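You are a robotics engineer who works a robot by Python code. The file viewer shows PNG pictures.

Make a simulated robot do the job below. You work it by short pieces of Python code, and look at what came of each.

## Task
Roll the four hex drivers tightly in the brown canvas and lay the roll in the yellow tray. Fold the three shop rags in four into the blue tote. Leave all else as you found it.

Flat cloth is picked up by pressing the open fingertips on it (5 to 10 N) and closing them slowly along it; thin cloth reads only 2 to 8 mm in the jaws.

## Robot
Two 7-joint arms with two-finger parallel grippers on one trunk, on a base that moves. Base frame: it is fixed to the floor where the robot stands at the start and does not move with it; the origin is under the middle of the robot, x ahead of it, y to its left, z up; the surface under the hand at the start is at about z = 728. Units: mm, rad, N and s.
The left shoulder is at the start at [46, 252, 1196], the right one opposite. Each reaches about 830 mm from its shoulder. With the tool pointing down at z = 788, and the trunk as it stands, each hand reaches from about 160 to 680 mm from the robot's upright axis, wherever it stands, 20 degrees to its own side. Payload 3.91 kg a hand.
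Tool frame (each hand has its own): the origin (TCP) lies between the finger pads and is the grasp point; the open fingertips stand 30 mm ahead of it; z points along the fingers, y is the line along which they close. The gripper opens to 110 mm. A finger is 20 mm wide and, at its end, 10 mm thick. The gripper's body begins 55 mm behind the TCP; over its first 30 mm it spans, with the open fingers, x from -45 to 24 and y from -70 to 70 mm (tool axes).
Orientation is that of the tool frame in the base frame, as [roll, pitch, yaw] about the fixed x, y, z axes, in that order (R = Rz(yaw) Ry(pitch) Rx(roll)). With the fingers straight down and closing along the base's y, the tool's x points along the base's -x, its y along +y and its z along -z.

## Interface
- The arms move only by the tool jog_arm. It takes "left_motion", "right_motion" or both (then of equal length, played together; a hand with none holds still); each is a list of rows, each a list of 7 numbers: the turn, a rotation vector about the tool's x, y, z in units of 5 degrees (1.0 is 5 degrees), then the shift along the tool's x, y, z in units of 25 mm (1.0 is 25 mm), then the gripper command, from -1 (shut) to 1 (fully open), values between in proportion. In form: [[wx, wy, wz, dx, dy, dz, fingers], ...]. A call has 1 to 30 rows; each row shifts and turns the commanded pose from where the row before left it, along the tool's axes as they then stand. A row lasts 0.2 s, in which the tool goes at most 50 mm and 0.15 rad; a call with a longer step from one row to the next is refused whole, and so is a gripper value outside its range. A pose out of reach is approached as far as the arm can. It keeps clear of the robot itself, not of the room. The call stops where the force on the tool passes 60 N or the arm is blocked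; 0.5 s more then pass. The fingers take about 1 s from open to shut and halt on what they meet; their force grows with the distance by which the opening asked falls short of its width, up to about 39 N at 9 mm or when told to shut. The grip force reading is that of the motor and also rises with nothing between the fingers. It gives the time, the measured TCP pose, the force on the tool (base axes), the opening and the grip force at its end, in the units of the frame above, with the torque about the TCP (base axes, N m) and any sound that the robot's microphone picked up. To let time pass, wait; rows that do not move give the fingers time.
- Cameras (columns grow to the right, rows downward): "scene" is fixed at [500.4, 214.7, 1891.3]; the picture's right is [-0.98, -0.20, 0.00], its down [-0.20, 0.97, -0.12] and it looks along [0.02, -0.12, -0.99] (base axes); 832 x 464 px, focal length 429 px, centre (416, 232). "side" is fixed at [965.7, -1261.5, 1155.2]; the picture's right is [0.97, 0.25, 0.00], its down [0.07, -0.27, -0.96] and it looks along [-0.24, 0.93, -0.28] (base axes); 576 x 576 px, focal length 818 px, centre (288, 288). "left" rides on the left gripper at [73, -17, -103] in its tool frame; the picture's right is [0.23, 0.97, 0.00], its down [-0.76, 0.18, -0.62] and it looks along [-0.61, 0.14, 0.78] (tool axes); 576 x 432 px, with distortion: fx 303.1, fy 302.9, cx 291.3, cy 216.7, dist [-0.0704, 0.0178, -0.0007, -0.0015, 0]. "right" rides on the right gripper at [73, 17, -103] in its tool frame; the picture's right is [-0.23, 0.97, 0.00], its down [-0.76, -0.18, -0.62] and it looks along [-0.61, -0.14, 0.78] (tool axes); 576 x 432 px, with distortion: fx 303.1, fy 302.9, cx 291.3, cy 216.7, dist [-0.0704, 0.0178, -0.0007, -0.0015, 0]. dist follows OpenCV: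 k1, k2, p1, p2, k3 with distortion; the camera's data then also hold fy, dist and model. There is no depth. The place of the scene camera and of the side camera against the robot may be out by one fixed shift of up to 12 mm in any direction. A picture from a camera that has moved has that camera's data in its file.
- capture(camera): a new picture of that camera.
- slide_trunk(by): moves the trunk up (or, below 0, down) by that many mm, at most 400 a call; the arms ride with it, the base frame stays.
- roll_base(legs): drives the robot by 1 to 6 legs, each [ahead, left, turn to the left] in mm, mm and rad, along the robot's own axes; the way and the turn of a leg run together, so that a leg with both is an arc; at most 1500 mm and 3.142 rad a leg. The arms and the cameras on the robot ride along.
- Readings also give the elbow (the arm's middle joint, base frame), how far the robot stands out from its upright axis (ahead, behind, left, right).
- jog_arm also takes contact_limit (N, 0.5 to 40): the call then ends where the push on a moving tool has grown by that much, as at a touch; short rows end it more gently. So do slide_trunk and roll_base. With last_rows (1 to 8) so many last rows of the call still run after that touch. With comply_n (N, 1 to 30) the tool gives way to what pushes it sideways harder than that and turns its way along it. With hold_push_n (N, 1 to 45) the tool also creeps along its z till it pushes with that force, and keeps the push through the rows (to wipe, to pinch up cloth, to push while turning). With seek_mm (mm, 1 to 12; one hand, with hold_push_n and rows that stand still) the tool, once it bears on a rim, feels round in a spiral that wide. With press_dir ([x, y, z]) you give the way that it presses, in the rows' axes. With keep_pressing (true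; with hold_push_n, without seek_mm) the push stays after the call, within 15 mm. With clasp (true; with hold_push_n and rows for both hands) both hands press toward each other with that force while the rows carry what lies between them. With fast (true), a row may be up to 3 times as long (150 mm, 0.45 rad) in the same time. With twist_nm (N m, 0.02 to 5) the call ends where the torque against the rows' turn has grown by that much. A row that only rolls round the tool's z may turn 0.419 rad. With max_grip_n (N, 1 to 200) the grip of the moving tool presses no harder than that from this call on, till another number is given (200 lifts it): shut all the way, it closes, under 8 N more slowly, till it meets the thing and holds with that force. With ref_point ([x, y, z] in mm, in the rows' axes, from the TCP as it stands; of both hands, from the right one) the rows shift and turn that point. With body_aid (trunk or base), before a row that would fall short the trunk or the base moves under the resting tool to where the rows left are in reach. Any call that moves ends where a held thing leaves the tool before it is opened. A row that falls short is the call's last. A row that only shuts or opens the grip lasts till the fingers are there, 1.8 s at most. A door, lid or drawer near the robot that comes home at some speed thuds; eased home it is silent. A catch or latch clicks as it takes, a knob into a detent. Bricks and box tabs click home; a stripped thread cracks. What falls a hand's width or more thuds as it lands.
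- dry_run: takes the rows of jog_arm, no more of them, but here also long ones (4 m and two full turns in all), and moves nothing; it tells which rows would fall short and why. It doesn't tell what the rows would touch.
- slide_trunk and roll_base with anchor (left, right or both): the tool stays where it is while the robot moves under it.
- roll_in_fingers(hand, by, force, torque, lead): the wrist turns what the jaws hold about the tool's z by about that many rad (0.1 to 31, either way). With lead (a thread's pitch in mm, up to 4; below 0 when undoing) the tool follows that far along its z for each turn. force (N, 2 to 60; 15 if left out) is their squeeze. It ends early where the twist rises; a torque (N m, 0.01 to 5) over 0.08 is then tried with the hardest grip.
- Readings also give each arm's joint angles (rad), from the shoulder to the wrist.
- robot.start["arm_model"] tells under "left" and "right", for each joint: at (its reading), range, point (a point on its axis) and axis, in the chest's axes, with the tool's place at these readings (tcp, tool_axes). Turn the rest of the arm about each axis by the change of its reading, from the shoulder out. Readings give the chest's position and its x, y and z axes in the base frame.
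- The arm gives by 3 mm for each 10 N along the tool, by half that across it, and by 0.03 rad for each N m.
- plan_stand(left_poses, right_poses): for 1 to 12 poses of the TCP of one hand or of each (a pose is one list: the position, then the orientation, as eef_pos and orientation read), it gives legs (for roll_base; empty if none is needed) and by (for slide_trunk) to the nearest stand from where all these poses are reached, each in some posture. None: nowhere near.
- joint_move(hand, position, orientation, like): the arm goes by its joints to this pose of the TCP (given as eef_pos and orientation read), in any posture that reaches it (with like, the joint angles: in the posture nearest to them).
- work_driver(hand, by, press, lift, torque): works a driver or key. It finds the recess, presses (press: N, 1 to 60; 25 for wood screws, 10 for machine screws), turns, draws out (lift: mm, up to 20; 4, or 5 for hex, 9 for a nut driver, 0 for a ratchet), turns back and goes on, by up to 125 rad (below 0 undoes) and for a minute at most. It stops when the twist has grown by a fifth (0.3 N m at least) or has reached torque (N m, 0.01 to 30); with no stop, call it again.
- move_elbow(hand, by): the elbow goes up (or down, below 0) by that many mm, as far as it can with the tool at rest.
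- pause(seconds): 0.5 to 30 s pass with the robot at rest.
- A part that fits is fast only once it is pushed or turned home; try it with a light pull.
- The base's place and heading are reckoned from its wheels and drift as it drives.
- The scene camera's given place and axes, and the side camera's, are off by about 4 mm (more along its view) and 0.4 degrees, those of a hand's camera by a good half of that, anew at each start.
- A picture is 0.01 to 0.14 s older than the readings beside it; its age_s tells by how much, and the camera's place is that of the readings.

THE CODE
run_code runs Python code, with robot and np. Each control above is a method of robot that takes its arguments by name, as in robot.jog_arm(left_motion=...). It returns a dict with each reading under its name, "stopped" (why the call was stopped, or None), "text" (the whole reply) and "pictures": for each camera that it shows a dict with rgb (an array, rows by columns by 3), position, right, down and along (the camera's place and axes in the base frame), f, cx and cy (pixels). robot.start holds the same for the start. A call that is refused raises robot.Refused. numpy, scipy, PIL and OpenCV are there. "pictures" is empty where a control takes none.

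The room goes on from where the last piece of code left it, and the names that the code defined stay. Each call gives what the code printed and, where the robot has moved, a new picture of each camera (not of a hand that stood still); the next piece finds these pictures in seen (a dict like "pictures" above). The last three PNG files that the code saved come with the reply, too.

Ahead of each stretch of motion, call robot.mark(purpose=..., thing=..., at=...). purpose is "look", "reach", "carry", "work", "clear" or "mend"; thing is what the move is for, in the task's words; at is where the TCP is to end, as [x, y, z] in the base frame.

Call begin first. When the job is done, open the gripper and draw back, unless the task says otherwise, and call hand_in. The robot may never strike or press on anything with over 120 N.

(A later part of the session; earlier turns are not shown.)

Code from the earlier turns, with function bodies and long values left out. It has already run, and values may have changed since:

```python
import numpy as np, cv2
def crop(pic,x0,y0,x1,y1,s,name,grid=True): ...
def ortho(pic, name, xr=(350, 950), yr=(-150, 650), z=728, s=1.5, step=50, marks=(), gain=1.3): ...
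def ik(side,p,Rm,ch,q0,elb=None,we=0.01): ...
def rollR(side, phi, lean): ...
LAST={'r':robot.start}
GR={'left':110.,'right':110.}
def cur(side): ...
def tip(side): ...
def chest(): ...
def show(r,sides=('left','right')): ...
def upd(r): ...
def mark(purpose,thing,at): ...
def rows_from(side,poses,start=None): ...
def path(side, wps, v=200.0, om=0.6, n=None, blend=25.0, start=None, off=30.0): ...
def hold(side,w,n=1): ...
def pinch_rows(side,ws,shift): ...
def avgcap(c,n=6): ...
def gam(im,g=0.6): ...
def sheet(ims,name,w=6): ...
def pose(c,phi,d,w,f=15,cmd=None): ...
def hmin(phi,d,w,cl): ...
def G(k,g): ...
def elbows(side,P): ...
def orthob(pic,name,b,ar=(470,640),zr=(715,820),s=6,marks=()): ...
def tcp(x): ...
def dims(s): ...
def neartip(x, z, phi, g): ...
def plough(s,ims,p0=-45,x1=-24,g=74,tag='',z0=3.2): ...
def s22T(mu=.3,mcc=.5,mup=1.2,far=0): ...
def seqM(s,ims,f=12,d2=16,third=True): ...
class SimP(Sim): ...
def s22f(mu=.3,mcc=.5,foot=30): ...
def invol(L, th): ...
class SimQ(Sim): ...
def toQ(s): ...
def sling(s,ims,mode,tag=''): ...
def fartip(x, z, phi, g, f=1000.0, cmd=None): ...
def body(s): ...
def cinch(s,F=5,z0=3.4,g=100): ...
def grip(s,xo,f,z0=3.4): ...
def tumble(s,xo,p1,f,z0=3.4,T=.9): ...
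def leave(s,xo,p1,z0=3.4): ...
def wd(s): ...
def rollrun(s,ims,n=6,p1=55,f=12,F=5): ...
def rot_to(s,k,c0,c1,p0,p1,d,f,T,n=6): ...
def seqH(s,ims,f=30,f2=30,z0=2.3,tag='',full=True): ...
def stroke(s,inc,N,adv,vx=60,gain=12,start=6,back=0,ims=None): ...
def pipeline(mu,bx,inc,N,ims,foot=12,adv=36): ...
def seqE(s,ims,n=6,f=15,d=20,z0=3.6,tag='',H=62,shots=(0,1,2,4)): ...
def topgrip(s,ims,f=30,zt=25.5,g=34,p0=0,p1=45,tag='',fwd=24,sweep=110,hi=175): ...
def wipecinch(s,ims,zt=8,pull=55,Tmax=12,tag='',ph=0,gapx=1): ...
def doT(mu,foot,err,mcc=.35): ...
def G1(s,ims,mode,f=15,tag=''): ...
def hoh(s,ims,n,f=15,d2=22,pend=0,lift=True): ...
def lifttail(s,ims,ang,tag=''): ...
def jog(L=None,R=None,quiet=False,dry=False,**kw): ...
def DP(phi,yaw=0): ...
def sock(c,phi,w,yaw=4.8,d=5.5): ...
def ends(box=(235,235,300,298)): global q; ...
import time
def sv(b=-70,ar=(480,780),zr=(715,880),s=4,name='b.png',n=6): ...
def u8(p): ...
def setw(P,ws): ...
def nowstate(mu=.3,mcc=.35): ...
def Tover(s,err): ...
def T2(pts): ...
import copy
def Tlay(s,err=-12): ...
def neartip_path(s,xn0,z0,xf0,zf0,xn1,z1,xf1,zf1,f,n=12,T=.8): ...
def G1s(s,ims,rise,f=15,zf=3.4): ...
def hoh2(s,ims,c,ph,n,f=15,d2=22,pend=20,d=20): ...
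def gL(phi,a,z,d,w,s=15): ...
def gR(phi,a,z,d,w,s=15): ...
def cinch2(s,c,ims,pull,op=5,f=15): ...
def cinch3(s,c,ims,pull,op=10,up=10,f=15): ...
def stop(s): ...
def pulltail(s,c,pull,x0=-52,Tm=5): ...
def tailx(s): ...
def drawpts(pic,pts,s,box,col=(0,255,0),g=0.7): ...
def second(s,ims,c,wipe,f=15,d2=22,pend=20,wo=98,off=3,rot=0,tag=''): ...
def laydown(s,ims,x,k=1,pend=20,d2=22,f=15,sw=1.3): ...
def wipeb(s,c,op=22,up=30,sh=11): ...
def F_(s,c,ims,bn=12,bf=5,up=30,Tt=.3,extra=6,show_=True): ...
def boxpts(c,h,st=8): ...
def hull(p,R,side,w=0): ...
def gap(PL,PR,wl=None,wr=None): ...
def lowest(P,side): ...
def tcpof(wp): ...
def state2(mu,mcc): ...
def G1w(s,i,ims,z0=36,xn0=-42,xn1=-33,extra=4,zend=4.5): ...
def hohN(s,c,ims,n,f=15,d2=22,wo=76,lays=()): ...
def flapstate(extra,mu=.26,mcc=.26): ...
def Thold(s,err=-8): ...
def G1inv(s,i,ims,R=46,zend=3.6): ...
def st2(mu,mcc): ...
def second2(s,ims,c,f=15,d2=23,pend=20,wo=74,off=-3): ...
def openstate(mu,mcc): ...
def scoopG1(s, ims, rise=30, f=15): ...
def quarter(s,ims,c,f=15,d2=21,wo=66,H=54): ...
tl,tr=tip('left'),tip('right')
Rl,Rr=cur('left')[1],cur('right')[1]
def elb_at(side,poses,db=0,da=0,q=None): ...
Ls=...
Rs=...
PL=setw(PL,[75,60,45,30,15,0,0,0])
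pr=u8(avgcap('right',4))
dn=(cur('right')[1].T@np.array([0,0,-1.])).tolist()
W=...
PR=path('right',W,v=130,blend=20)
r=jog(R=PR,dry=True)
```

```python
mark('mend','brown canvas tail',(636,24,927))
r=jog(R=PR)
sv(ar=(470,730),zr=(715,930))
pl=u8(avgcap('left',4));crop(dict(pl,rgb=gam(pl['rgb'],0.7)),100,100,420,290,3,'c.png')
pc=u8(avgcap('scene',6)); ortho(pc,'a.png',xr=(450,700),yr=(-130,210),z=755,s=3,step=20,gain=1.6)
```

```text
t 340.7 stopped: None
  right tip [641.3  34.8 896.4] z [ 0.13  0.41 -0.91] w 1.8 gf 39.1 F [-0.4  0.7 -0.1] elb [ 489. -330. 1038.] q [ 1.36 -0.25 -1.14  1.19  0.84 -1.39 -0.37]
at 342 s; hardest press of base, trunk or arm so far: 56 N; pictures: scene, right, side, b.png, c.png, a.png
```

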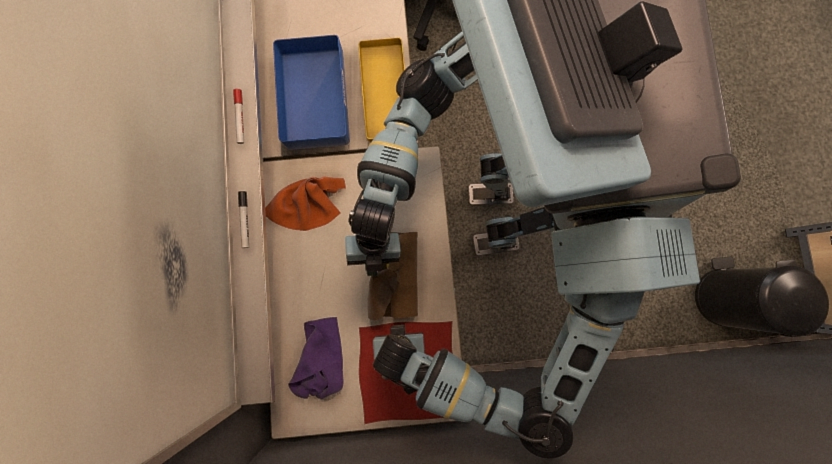

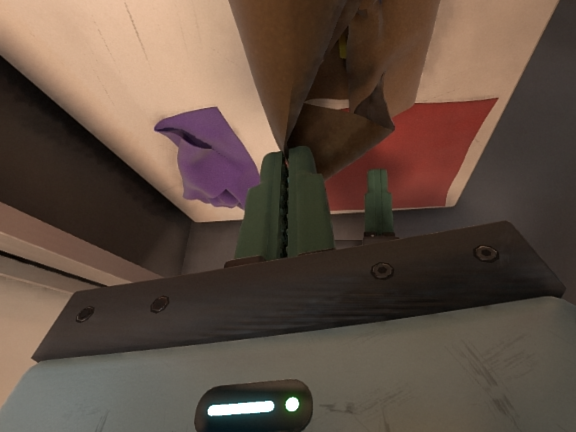

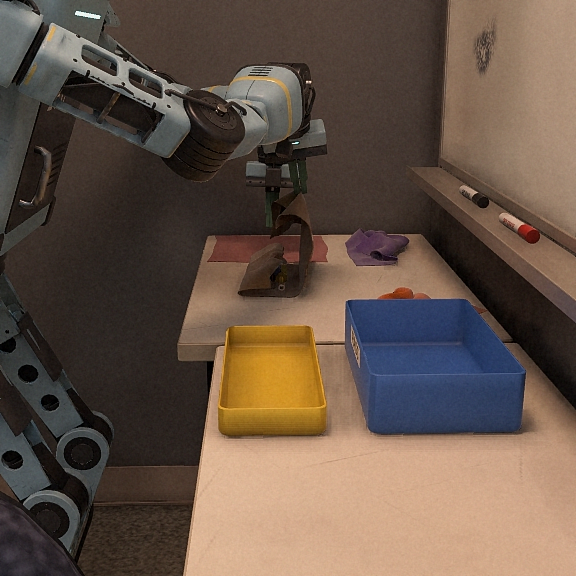

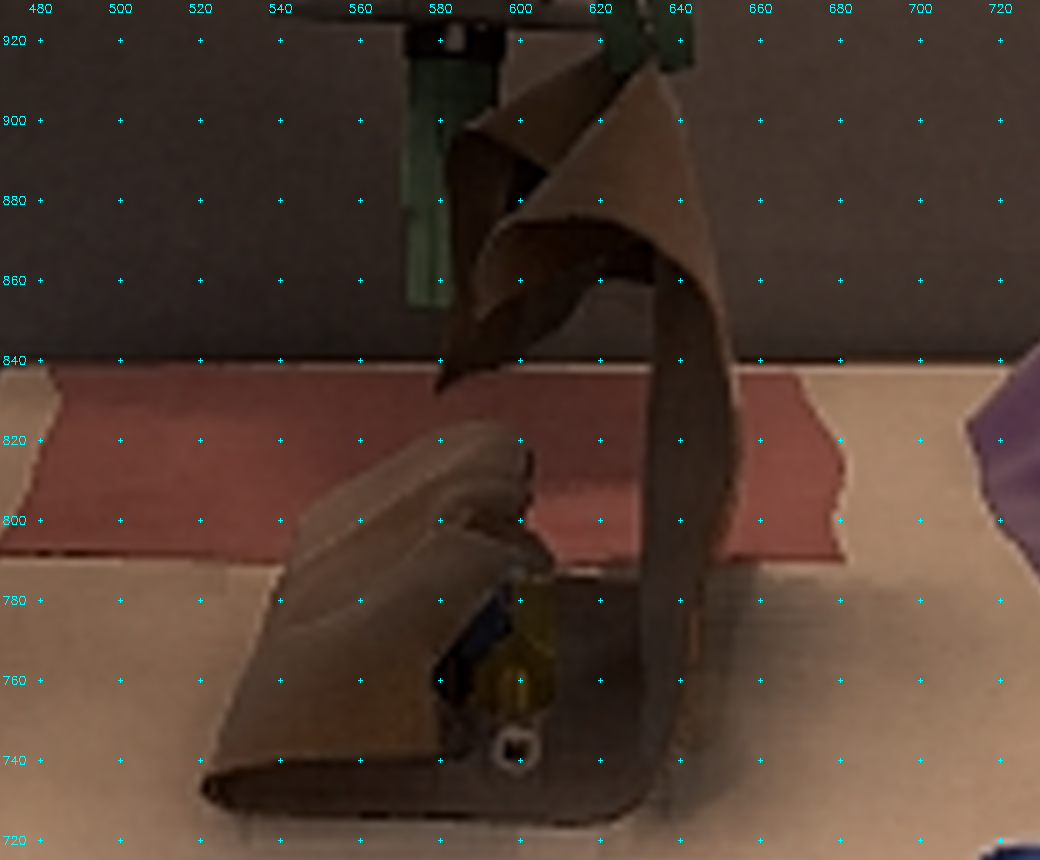

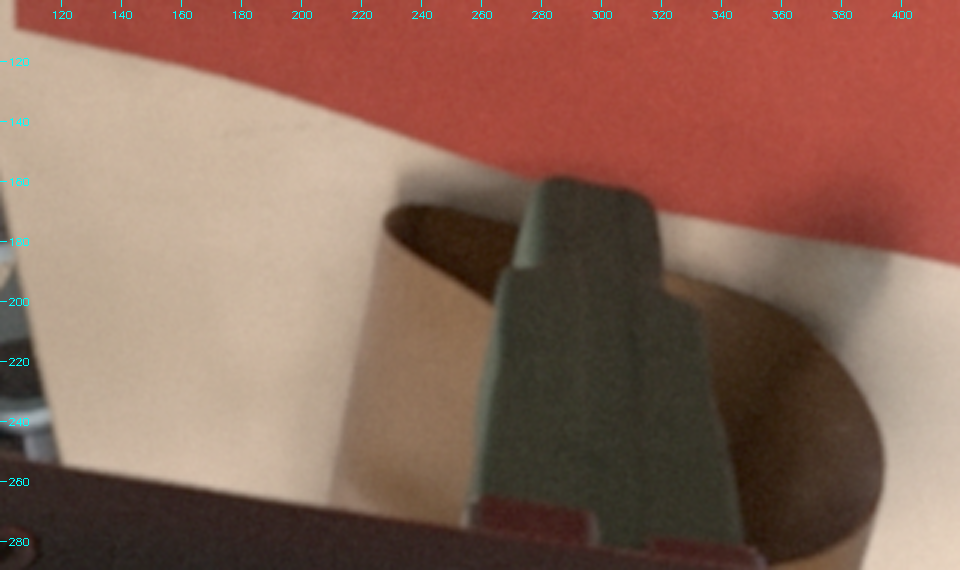

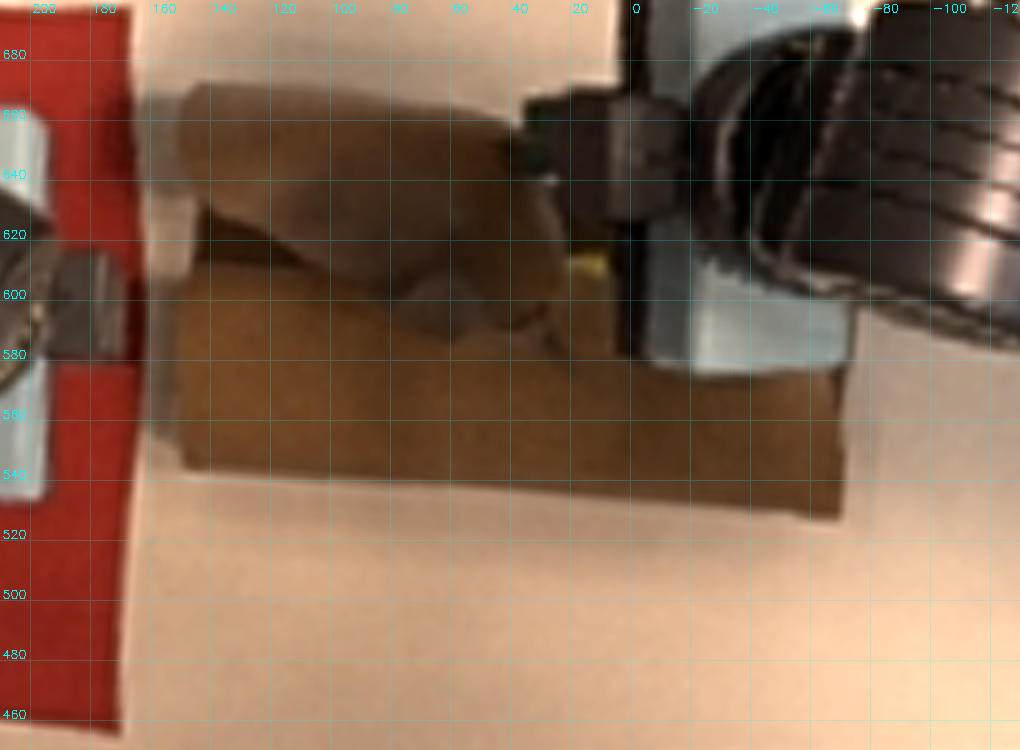

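```python
ps=avgcap('side',16);ps=dict(ps,rgb=gam(np.clip(ps['rgb'],0,255).astype(np.uint8),0.5))
orthob(ps,'a.png',0,ar=(510,640),zr=(705,815),s=8)
pr=avgcap('right',8);pr=dict(pr,rgb=gam(np.clip(pr['rgb'],0,255).astype(np.uint8),0.5));crop(pr,270,0,450,140,6,'b.png')
```

```text
at 342 s; hardest press of base, trunk or arm so far: 56 N; pictures: a.png, b.png
```

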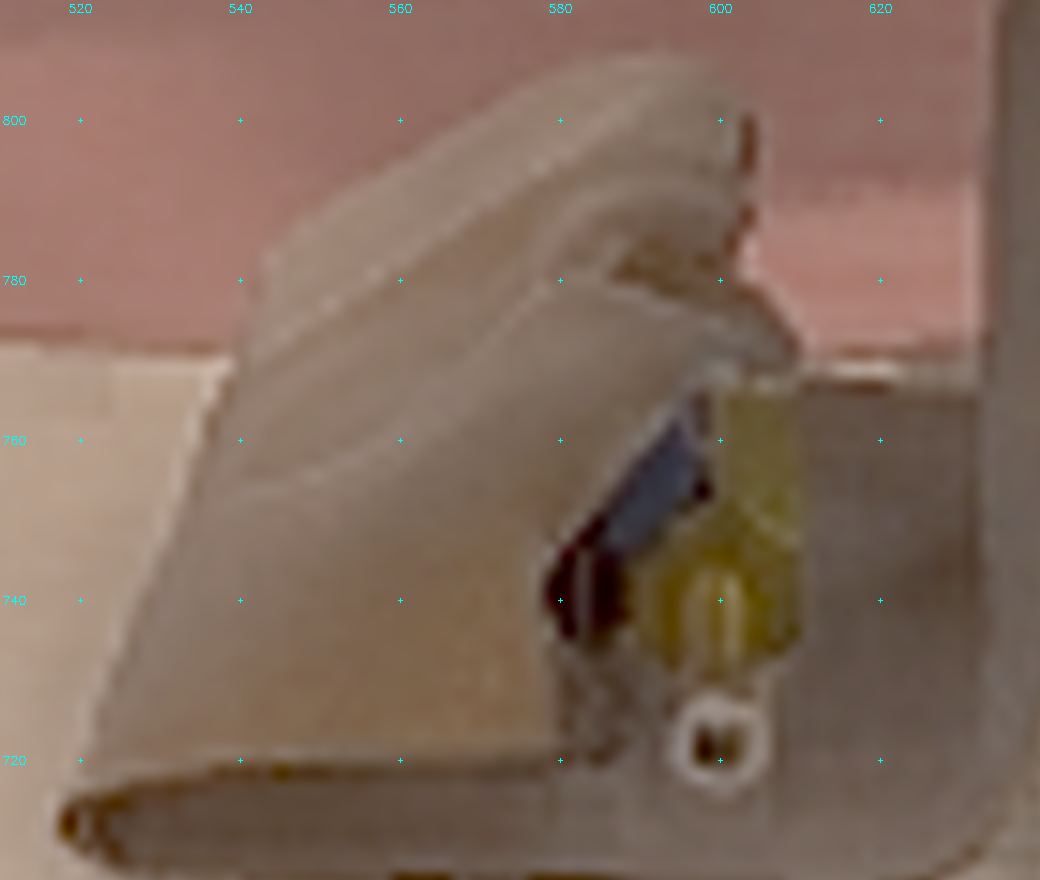

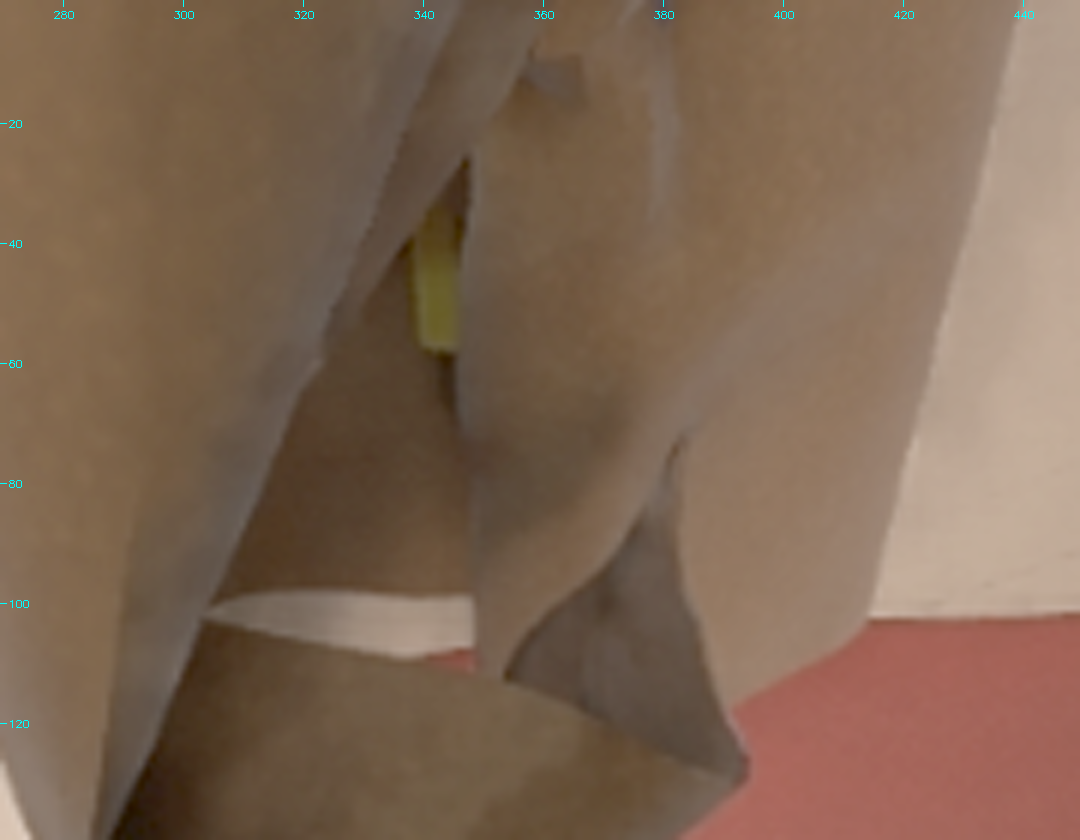

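```python
def st31(mu=.26,mcc=.26,N=114):
    s=SimP(mu,mu,mu_cc=mcc,mu_t=.26);s.H[:,0]=1000
    s.c=np.array([0+12.5j,24.4+12.5j,-24.4+12.5j,12.2+33.6j])
    P=np.array([[38,24],[20,46],[4,46],[-33,24],[-40,12],[-33,1],[33,1],[43,11],[40,28],[22,49],[3,49],[-100,1.5],[-400,1.5]],float)
    L=np.r_[0,np.cumsum(np.linalg.norm(np.diff(P,axis=0),axis=1))];u=np.arange(s.n)*s.h
    # the tail, from the far bottom corner, is 240 long: fold the surplus into the flap's start
    sur=u[-1]-L[6]-240
    if sur>0: P=np.vstack([P[0]+np.array([0.25,-0.97])*min(sur,20),P]);L=np.r_[0,np.cumsum(np.linalg.norm(np.diff(P,axis=0),axis=1))]
    s.x=np.interp(u,L,P[:,0])+1j*np.interp(u,L,P[:,1]);s.v[:]=0
    i=int(np.argmin(abs(s.x-complex(-110,1.5))));s.pin=(i,s.x[i]);s.go(.25);return s,i,u[-1]-L[7 if sur>0 else 6]
def rowgrip(s,i,ims,f=15):
    xn=-50;xf=52;s.H[0,:6]=((xn+xf)/2,40,0,xf-xn,xf-xn,f);s.Hv[:]=0;p=s.pin[1]
    s.go(.1,A=((xn+xf)/2,24,0,xf-xn,f));s.pin=None;s.go(.3,A=((xn+3+xf)/2,3.6,0,xf-xn-3,f));s.go(.8,A=(0,3.6,0,0,f));stop(s);ims.append(s.img(0,f'row {f}N'));return 0,3.6
def topg(s,i,ims,f=20):
    s.pin=None;g=44;s.H[0,:6]=(12.2,60,0,g,g,f);s.go(.3,A=(12.2,27,0,g,f));s.go(.5,A=(12.2,27,0,0,f));stop(s);ims.append(s.img(0,'top'));return 12.2,27
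def carrylay(s,ims,x,z,f,pend,sw=1.4,drag=12):
    d=19;c0=complex(x,z+d);c1=complex(x+20,z+d+85)
    rot_to(s,0,c0,c1,0,pend,d,f,.9);s.go(.4,A=pose(c1,pend,d,0,f));ims.append(s.img(c1.real,'hang'))
    low=s.c.imag.min()-15.5;tl=max(s.x[-1].imag,0);h=min(low,c1.imag-hmin(pend,d,s.H[0,3]+10,2))
    c2=c1-1j*max(tl-3,0);s.go(.2,A=pose(c2,pend,d,0,f));rest=h-max(tl-3,0)
    c3=c2-1j*rest-sw*rest;s.go(.8,A=pose(c3,pend,d,0,f))
    zmin=hmin(pend,d,s.H[0,3]+10,2);c4=complex(c3.real-drag,max(zmin,z+d+3));s.go(.4,A=pose(c4,pend,d,0,f));w=min(s.H[0,3]+36,100)
    s.go(.5,A=pose(c4+4j,pend,d,w,f));s.go(.3,A=pose(c4,pend,-60,w,f));s.H[0,0]=1000;s.go(.5);ims.append(s.img(s.c.real.mean(),dims(s)))
t0=time.time();ims=[]
for mu in (.26,.35):
    s0,i,tl_=st31(mu,.26)
    for mode,f,pend in (('row',15,25),('row',6,25),('top',20,25)):
        s=copy.deepcopy(s0);x,z=(rowgrip if mode=='row' else topg)(s,i,ims,f);carrylay(s,ims,x,z,f,pend);print(mu,mode,f,dims(s),round(tl_),round(time.time()-t0))
sheet(ims,'a.png',6)
```

```text
0.26 row 15 87x49 P221 252 13
0.26 row 6 151x75 P369 252 24
0.26 top 20 95x48 P240 252 33
0.35 row 15 86x48 P221 252 42
0.35 row 6 163x66 P392 252 51
0.35 top 20 98x47 P243 252 61
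at 342 s; hardest press of base, trunk or arm so far: 56 N; pictures: a.png
```

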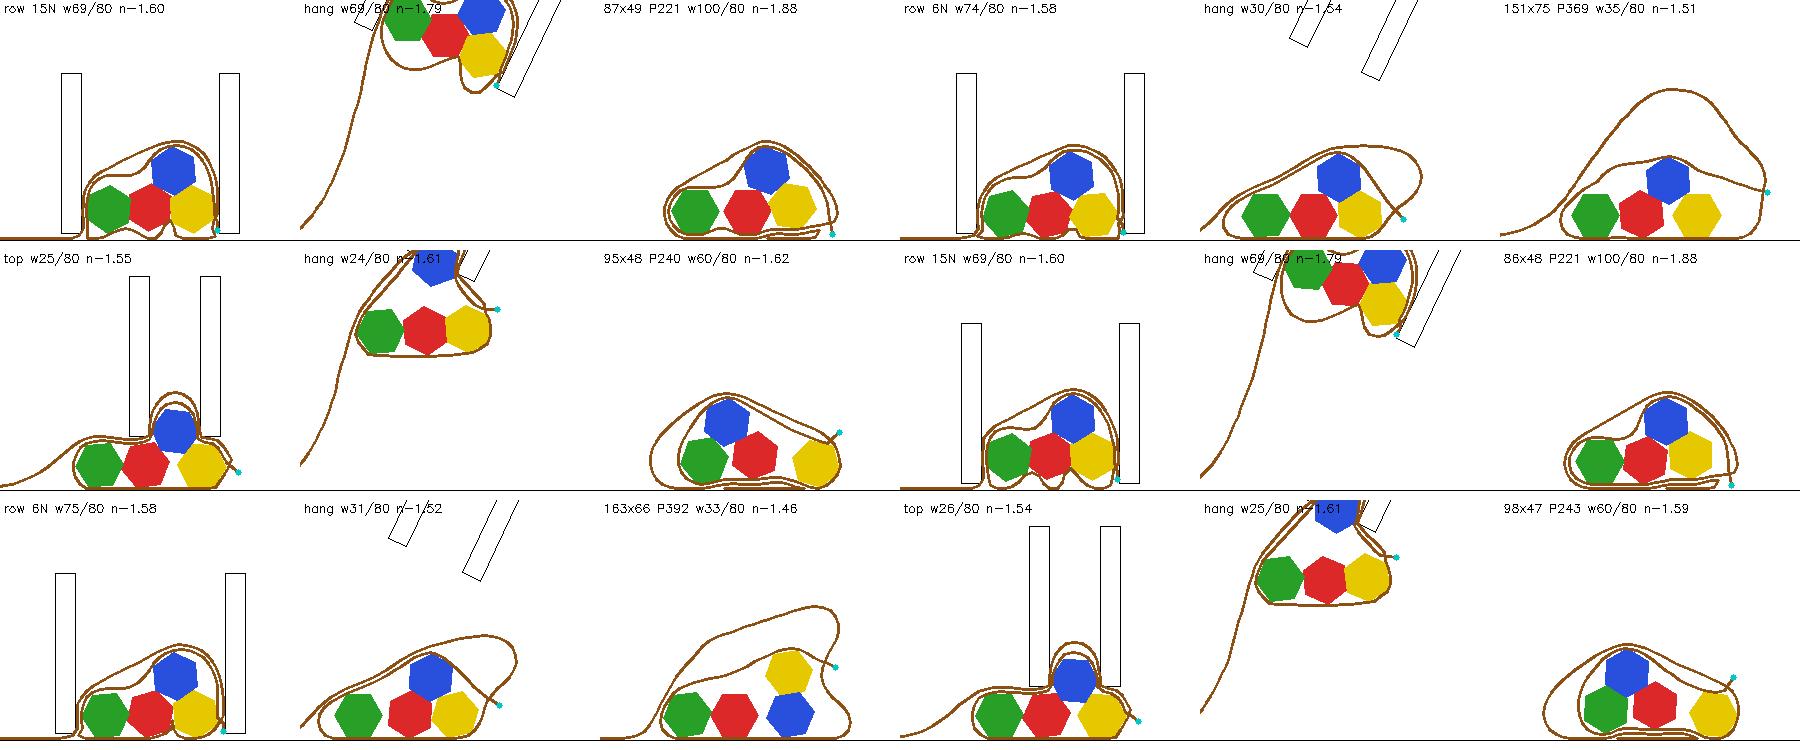

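```python
def open31(mu=.26,mcc=.26):
    s=SimP(mu,mu,mu_cc=mcc,mu_t=.26);s.H[:,0]=1000
    s.c=np.array([0+12.5j,24.4+12.5j,-24.4+12.5j,12.2+33.6j])
    P=np.array([[40,14],[36,26],[20,46],[4,46],[-33,24],[-41,12],[-33,1],[450,1]],float)
    L=np.r_[0,np.cumsum(np.linalg.norm(np.diff(P,axis=0),axis=1))];u=np.arange(s.n)*s.h
    s.x=np.interp(u,L,P[:,0])+1j*np.interp(u,L,P[:,1]);s.v[:]=0;s.go(.3);return s
def seg(s,N0,F0,N1,F1,f,T,n=8):
    return neartip_path(s,N0.real,N0.imag,F0.real,F0.imag,N1.real,N1.imag,F1.real,F1.imag,f,n=n,T=T)
t0=time.time();ims=[];S8={}
for mu,var in ((.26,0),(.26,1),(.35,0),(.35,1)):
    s=open31(mu);N=-46+3.4j;F=46+3.4j;s.H[0,:6]=(0,60,0,92,92,15);s.go(.3,A=(0,3.4,0,92,15))
    seg(s,N,F,-38.5+3.4j,39+3.4j,15,.3,4);ims.append(s.img(0,'touch'))
    if var==0:
        # near pad rises along the 60 degree face, far pad stays low
        seg(s,-38.5+3.4j,39+3.4j,-26+22j,35+7j,15,.6);ims.append(s.img(0,'rise'))
        seg(s,-26+22j,35+7j,-18+24j,34+8j,15,.3,4);ims.append(s.img(0,'in'))
        seg(s,-18+24j,34+8j,-16+3.4j,40+3.4j,15,.5)
    else:
        # whole hand rises a little while it closes
        seg(s,-38.5+3.4j,39+3.4j,-27+14j,39+10j,15,.6);ims.append(s.img(0,'rise'))
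        seg(s,-27+14j,39+10j,-17+16j,39+12j,15,.4,4);ims.append(s.img(0,'in'))
        seg(s,-17+16j,39+12j,-17+3.4j,40+3.4j,15,.4)
    s.go(.4,A=(12,3.4,0,0,15));stop(s);ims.append(s.img(0,'shut'));S8[mu,var]=s;print(round(time.time()-t0))
sheet(ims,'a.png',4)
```

```text
4
8
12
16
at 342 s; hardest press of base, trunk or arm so far: 56 N; pictures: a.png
```

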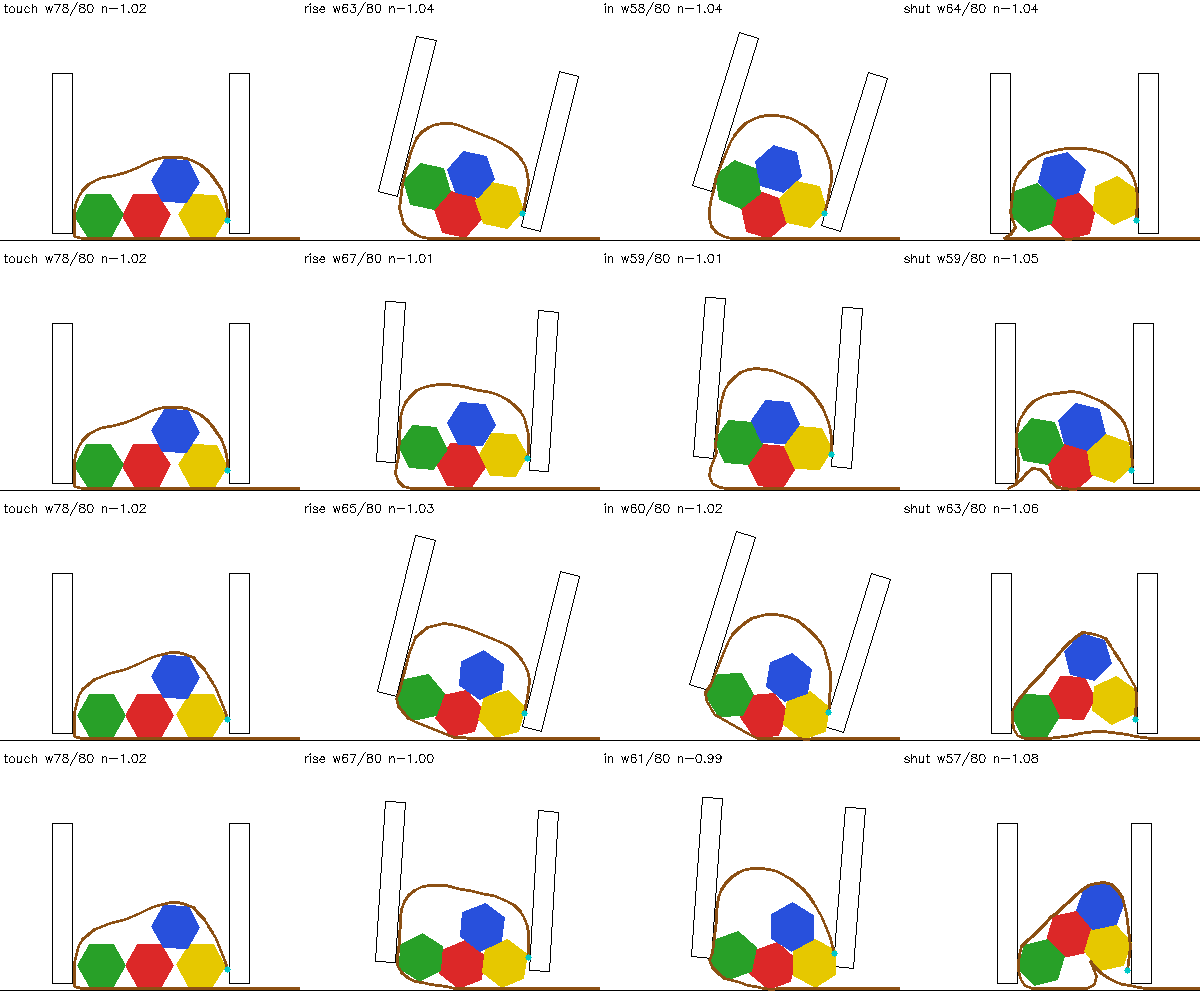

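```python
def hohM(s,c,ims,n,f=15,d2=22,wo=(66,68,72,74),H=62,pend=0):
    d=19;c0=c+1j*d;x=c0.real+10;cj=complex(x,H);dj=d
    s.go(.2,A=pose(c0+8j,0,d,0,f));rot_to(s,0,c0+8j,cj,0,45,d,f,.4);s.go(.05,A=pose(cj,45,d,0,f))
    for i in range(1,n):
        k=i%2;j=1-k;cc=s.c.mean();cc=cj+np.clip((cc-cj).real,-4,4)+1j*np.clip((cc-cj).imag,-4,4);w_=wo[min(i-1,3)]
        s.H[k,:6]=(*pose(cc,-45,-45,w_)[:3],w_,w_,f);s.Hv[:]=0;s.go(.3,**G(k,pose(cc,-45,d2,w_,f)));s.go(.35,**G(k,pose(cc,-45,d2,0,f)))
        w=s.H[j,3]
        for dw in (4,8,16): s.go(.08,**G(j,pose(cj,45,dj,w+dw,f)))
        s.go(.22,**G(j,pose(cj,45,-45,w+16,f)));s.H[j,0]=1000;dj=d2
        if i<n-1: rot_to(s,k,cc,cj,-45,45,d2,f,.6);ims.append(s.img(x,f'g{i+1}'))
    rot_to(s,k,cc,complex(x,70),-45,pend,d2,f,.4);s.go(.3,**G(k,pose(complex(x,91),pend,d2,0,f)));s.go(.2);ims.append(s.img(x,'hang'));laydown(s,ims,x,k,pend)
t0=time.time();ims=[]
for mu,mcc in ((.26,.26),(.35,.26),(.2,.3)):
    s=openstate(mu,mcc);tmp=[];c=scoopG1(s,tmp,28);ims.append(tmp[-1]);hohM(s,c,ims,5);print(mu,dims(s),round(time.time()-t0))
sheet(ims,'b.png',6)
```

```text
0.26 156x48 P354 34
0.35 167x46 P360 59
0.2 177x44 P378 88
at 342 s; hardest press of base, trunk or arm so far: 56 N; pictures: b.png
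```

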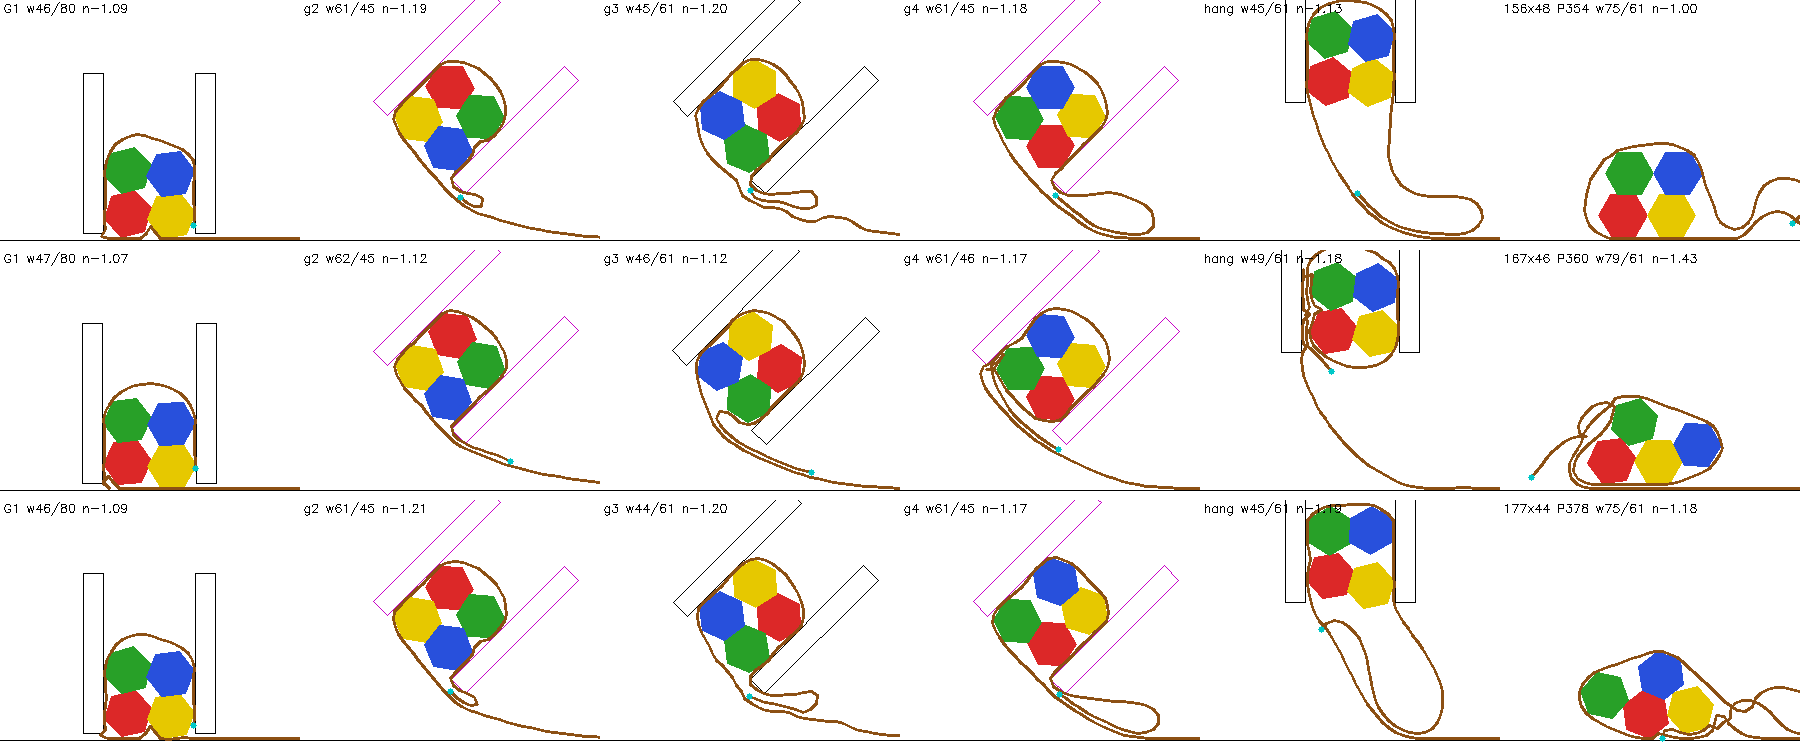

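```python
W=[(np.array([678,36,858.]),rollR('right',-14,25),0),(np.array([688,36,805.]),rollR('right',-18,26),0),(np.array([697,36,765.]),rollR('right',-20,26),0),(np.array([708,36,744.]),rollR('right',-20,26),0)]
PR=path('right',W,v=100,blend=15)
r=jog(R=PR,dry=True)
print(lowest(PR,'right'))
if 'every row' in r['text']:
    mark('mend','brown canvas tail',(699,23,769))
    r=jog(R=PR)
    sv(ar=(500,790),zr=(715,860))
    pc=u8(avgcap('scene',6)); ortho(pc,'a.png',xr=(480,790),yr=(-130,210),z=745,s=3,step=20,gain=1.6)
```

```text
dry 10 right hand would fall short: row 9 (row 9: the arm would meet the robot's body; short by 19.0 mm and 0.0 rad; the last pose is in reach with the trunk moved by -50.0 mm; with body_aid the robot looks for a place from which the rows are in reach)
[883.9 869.7 855.  837.8 818.8 799.9 781.1 762.5 744.9 736.5]
at 342 s; hardest press of base, trunk or arm so far: 56 N; pictures: scene, side
```

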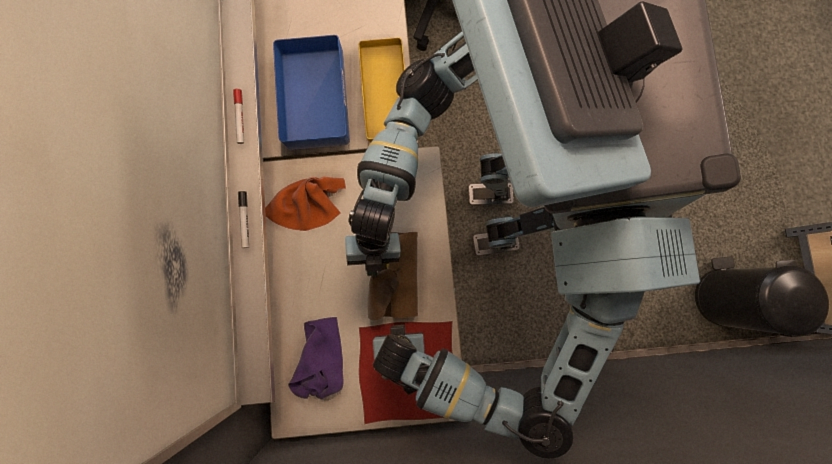

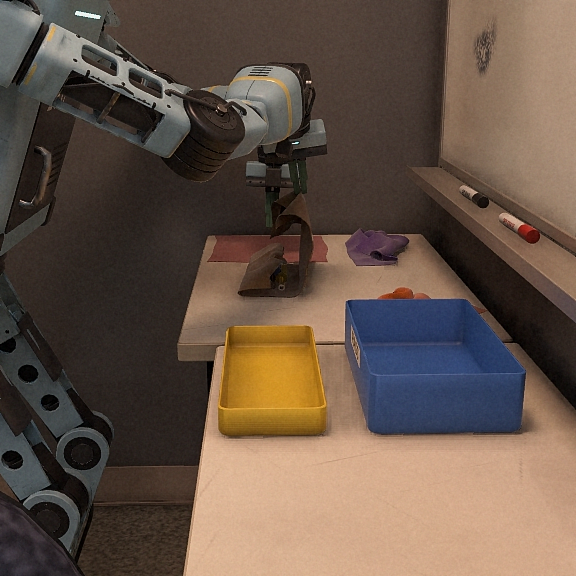

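```python
def dryq(L=None,R=None):
    a={}
    if L:a['left_motion']=rows_from('left',L)[:30]
    if R:a['right_motion']=rows_from('right',R)[:30]
    if L and R:
        while len(a['left_motion'])<len(a['right_motion']): a['left_motion'].append([0]*6+[a['left_motion'][-1][6]])
        while len(a['right_motion'])<len(a['left_motion']): a['right_motion'].append([0]*6+[a['right_motion'][-1][6]])
    return robot.dry_run(**a)['text']
for ph,ln,ae,be in ((-28,30,705,33),(-35,30,705,33),(-35,35,705,30),(-28,30,695,30),(-40,25,705,33)):
    W=[(np.array([678,35,858.]),rollR('right',-16,26),0),(np.array([686,34,805.]),rollR('right',ph*.8,ln),0),(np.array([ae-10,be,767.]),rollR('right',ph,ln),0),(np.array([ae,be,747.]),rollR('right',ph,ln),0)]
    PR=path('right',W,v=100,blend=15);print(ph,ln,ae,dryq(R=PR)[:150],lowest(PR,'right')[-1])
```

```text
-28 30 705 every row is in reach 737.9
-35 30 705 every row is in reach 737.2
-35 35 705 every row is in reach 736.6
-28 30 695 every row is in reach 737.9
-40 25 705 every row is in reach 737.3
at 342 s; hardest press of base, trunk or arm so far: 56 N; pictures: scene, side
```

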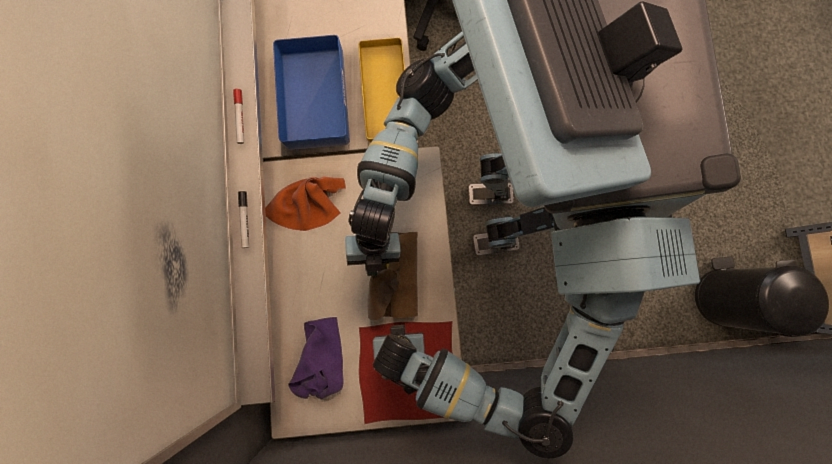

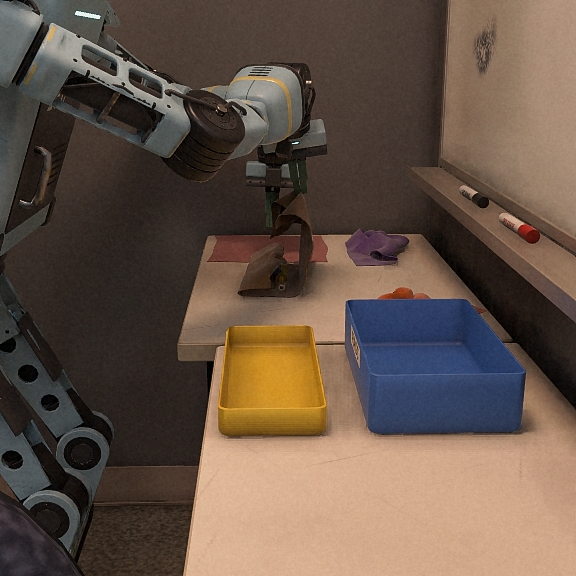

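```python
ph,ln,ae,be=-28,30,705,34
W=[(np.array([678,35,858.]),rollR('right',-16,26),0),(np.array([686,34,805.]),rollR('right',ph*.8,ln),0),(np.array([ae-10,be,767.]),rollR('right',ph,ln),0),(np.array([ae,be,747.]),rollR('right',ph,ln),0)]
PR=path('right',W,v=100,blend=15)
mark('mend','brown canvas tail',(693,19,770))
r=jog(R=PR)
sv(ar=(500,790),zr=(715,860))
pc=u8(avgcap('scene',6)); ortho(pc,'a.png',xr=(480,790),yr=(-130,210),z=745,s=3,step=20,gain=1.6)
```

```text
t 344.4 stopped: None
  right tip [704.6  33.2 747.8] z [ 0.41  0.5  -0.76] w 1.8 gf 38.6 F [-0.3  0.4  0.4] elb [ 453. -328.  989.] q [ 1.18 -0.26 -1.3   0.84  0.57 -0.72 -0.55]
at 344 s; hardest press of base, trunk or arm so far: 56 N; pictures: scene, right, side, b.png, a.png
```

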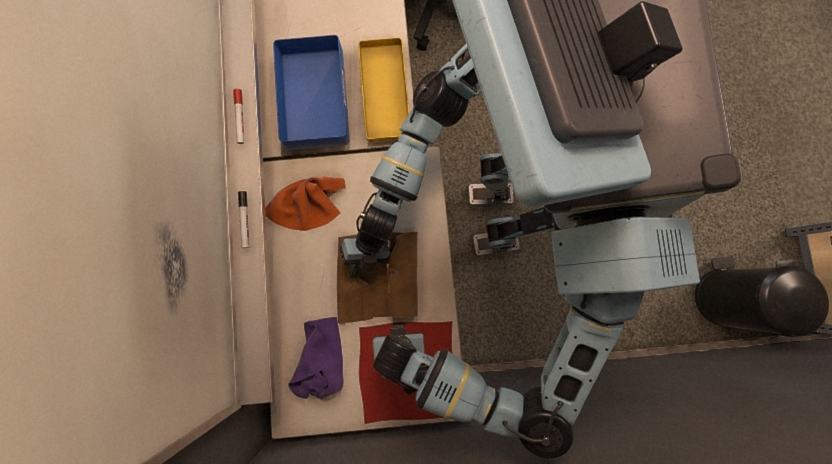

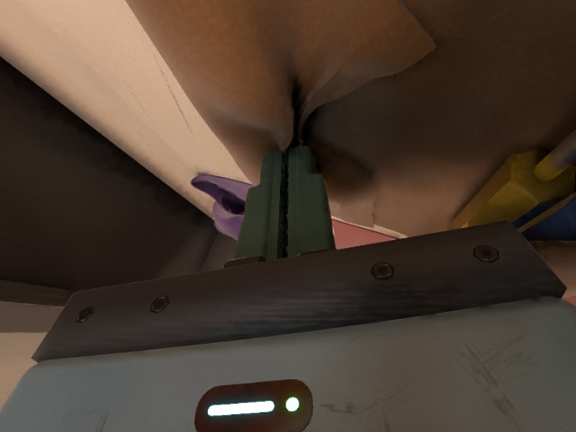

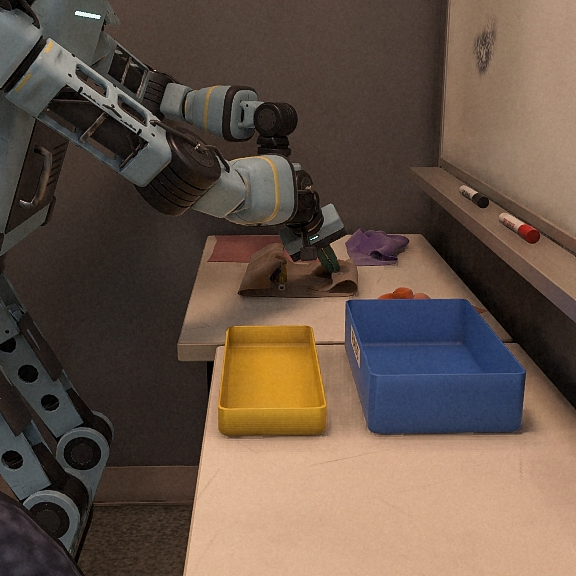

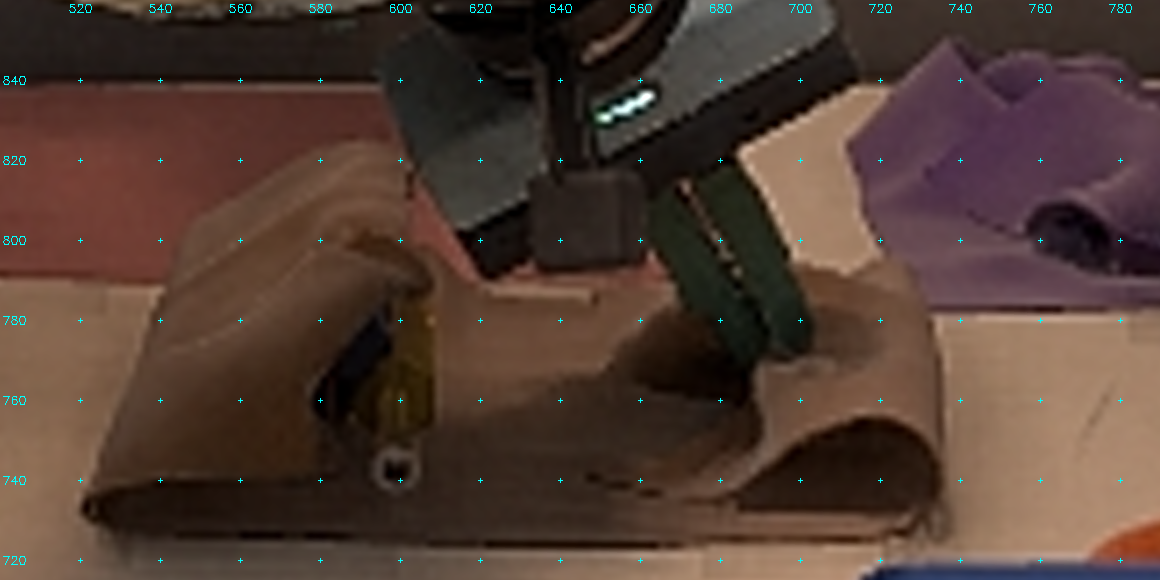

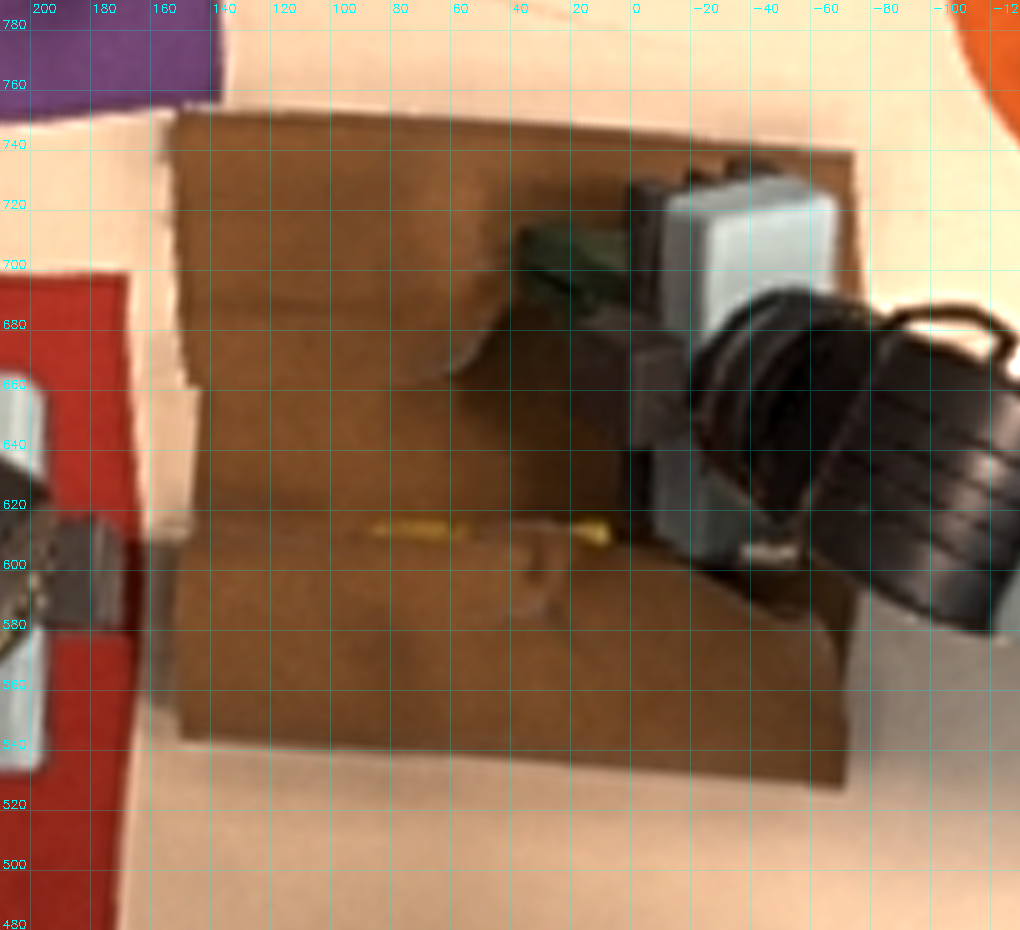

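```python
tr=tip('right');Rr=cur('right')[1];p0=cur('right')[0]
PR=[(p0+np.array([0,0,-1.]),Rr,26)]*3
GR['right']=26
PR+=path('right',[(tr+np.array([-12,-8,22.]),Rr,26),(np.array([650,-20,812.]),rollR('right',-15,24),26),(np.array([525,-45,805.]),rollR('right',0,18),26)],v=150,blend=20,start=PR[-1][:2])
GR['right']=0
RD=rollR('left',-6,3)
PLm=path('left',[(np.array([598,120,803.]),RD,0),(np.array([600,62,795.]),RD,0)],v=130,blend=15)
PL=hold('left',0,len(PR)-len(PLm))+PLm
print(len(PR),gap(PL,PR),elbows('left',PL)[:,1].max(),dryq(PL,PR))
mark('mend','brown canvas flap',(597,64,825))
r=jog(L=PL,R=PR)
sv(ar=(480,770),zr=(715,860))
```

```text
12 [140. 140. 140. 140. 146. 147. 136. 119. 100.  80.  61.  51.] 347.5097796616926 every row is in reach
t 347.3 stopped: None
  left tip [599.8  61.3 794.8] z [ 0.1  -0.05 -0.99] w 0.0 gf 21.5 F [ 0.6  0.8 -0.1] elb [ 362.  292. 1002.] q [ 0.93  0.83 -0.88  1.96  0.91 -1.56 -0.71]
  right tip [524.7 -43.5 804.3] z [-0.    0.31 -0.95] w 25.7 gf 0.1 F [-0.1  0.4  0.4] elb [ 451. -408.  961.] q [ 1.11 -0.01 -1.27  1.61  0.8  -1.5  -0.17]
at 347 s; hardest press of base, trunk or arm so far: 56 N; pictures: scene, right, left, side, b.png
```

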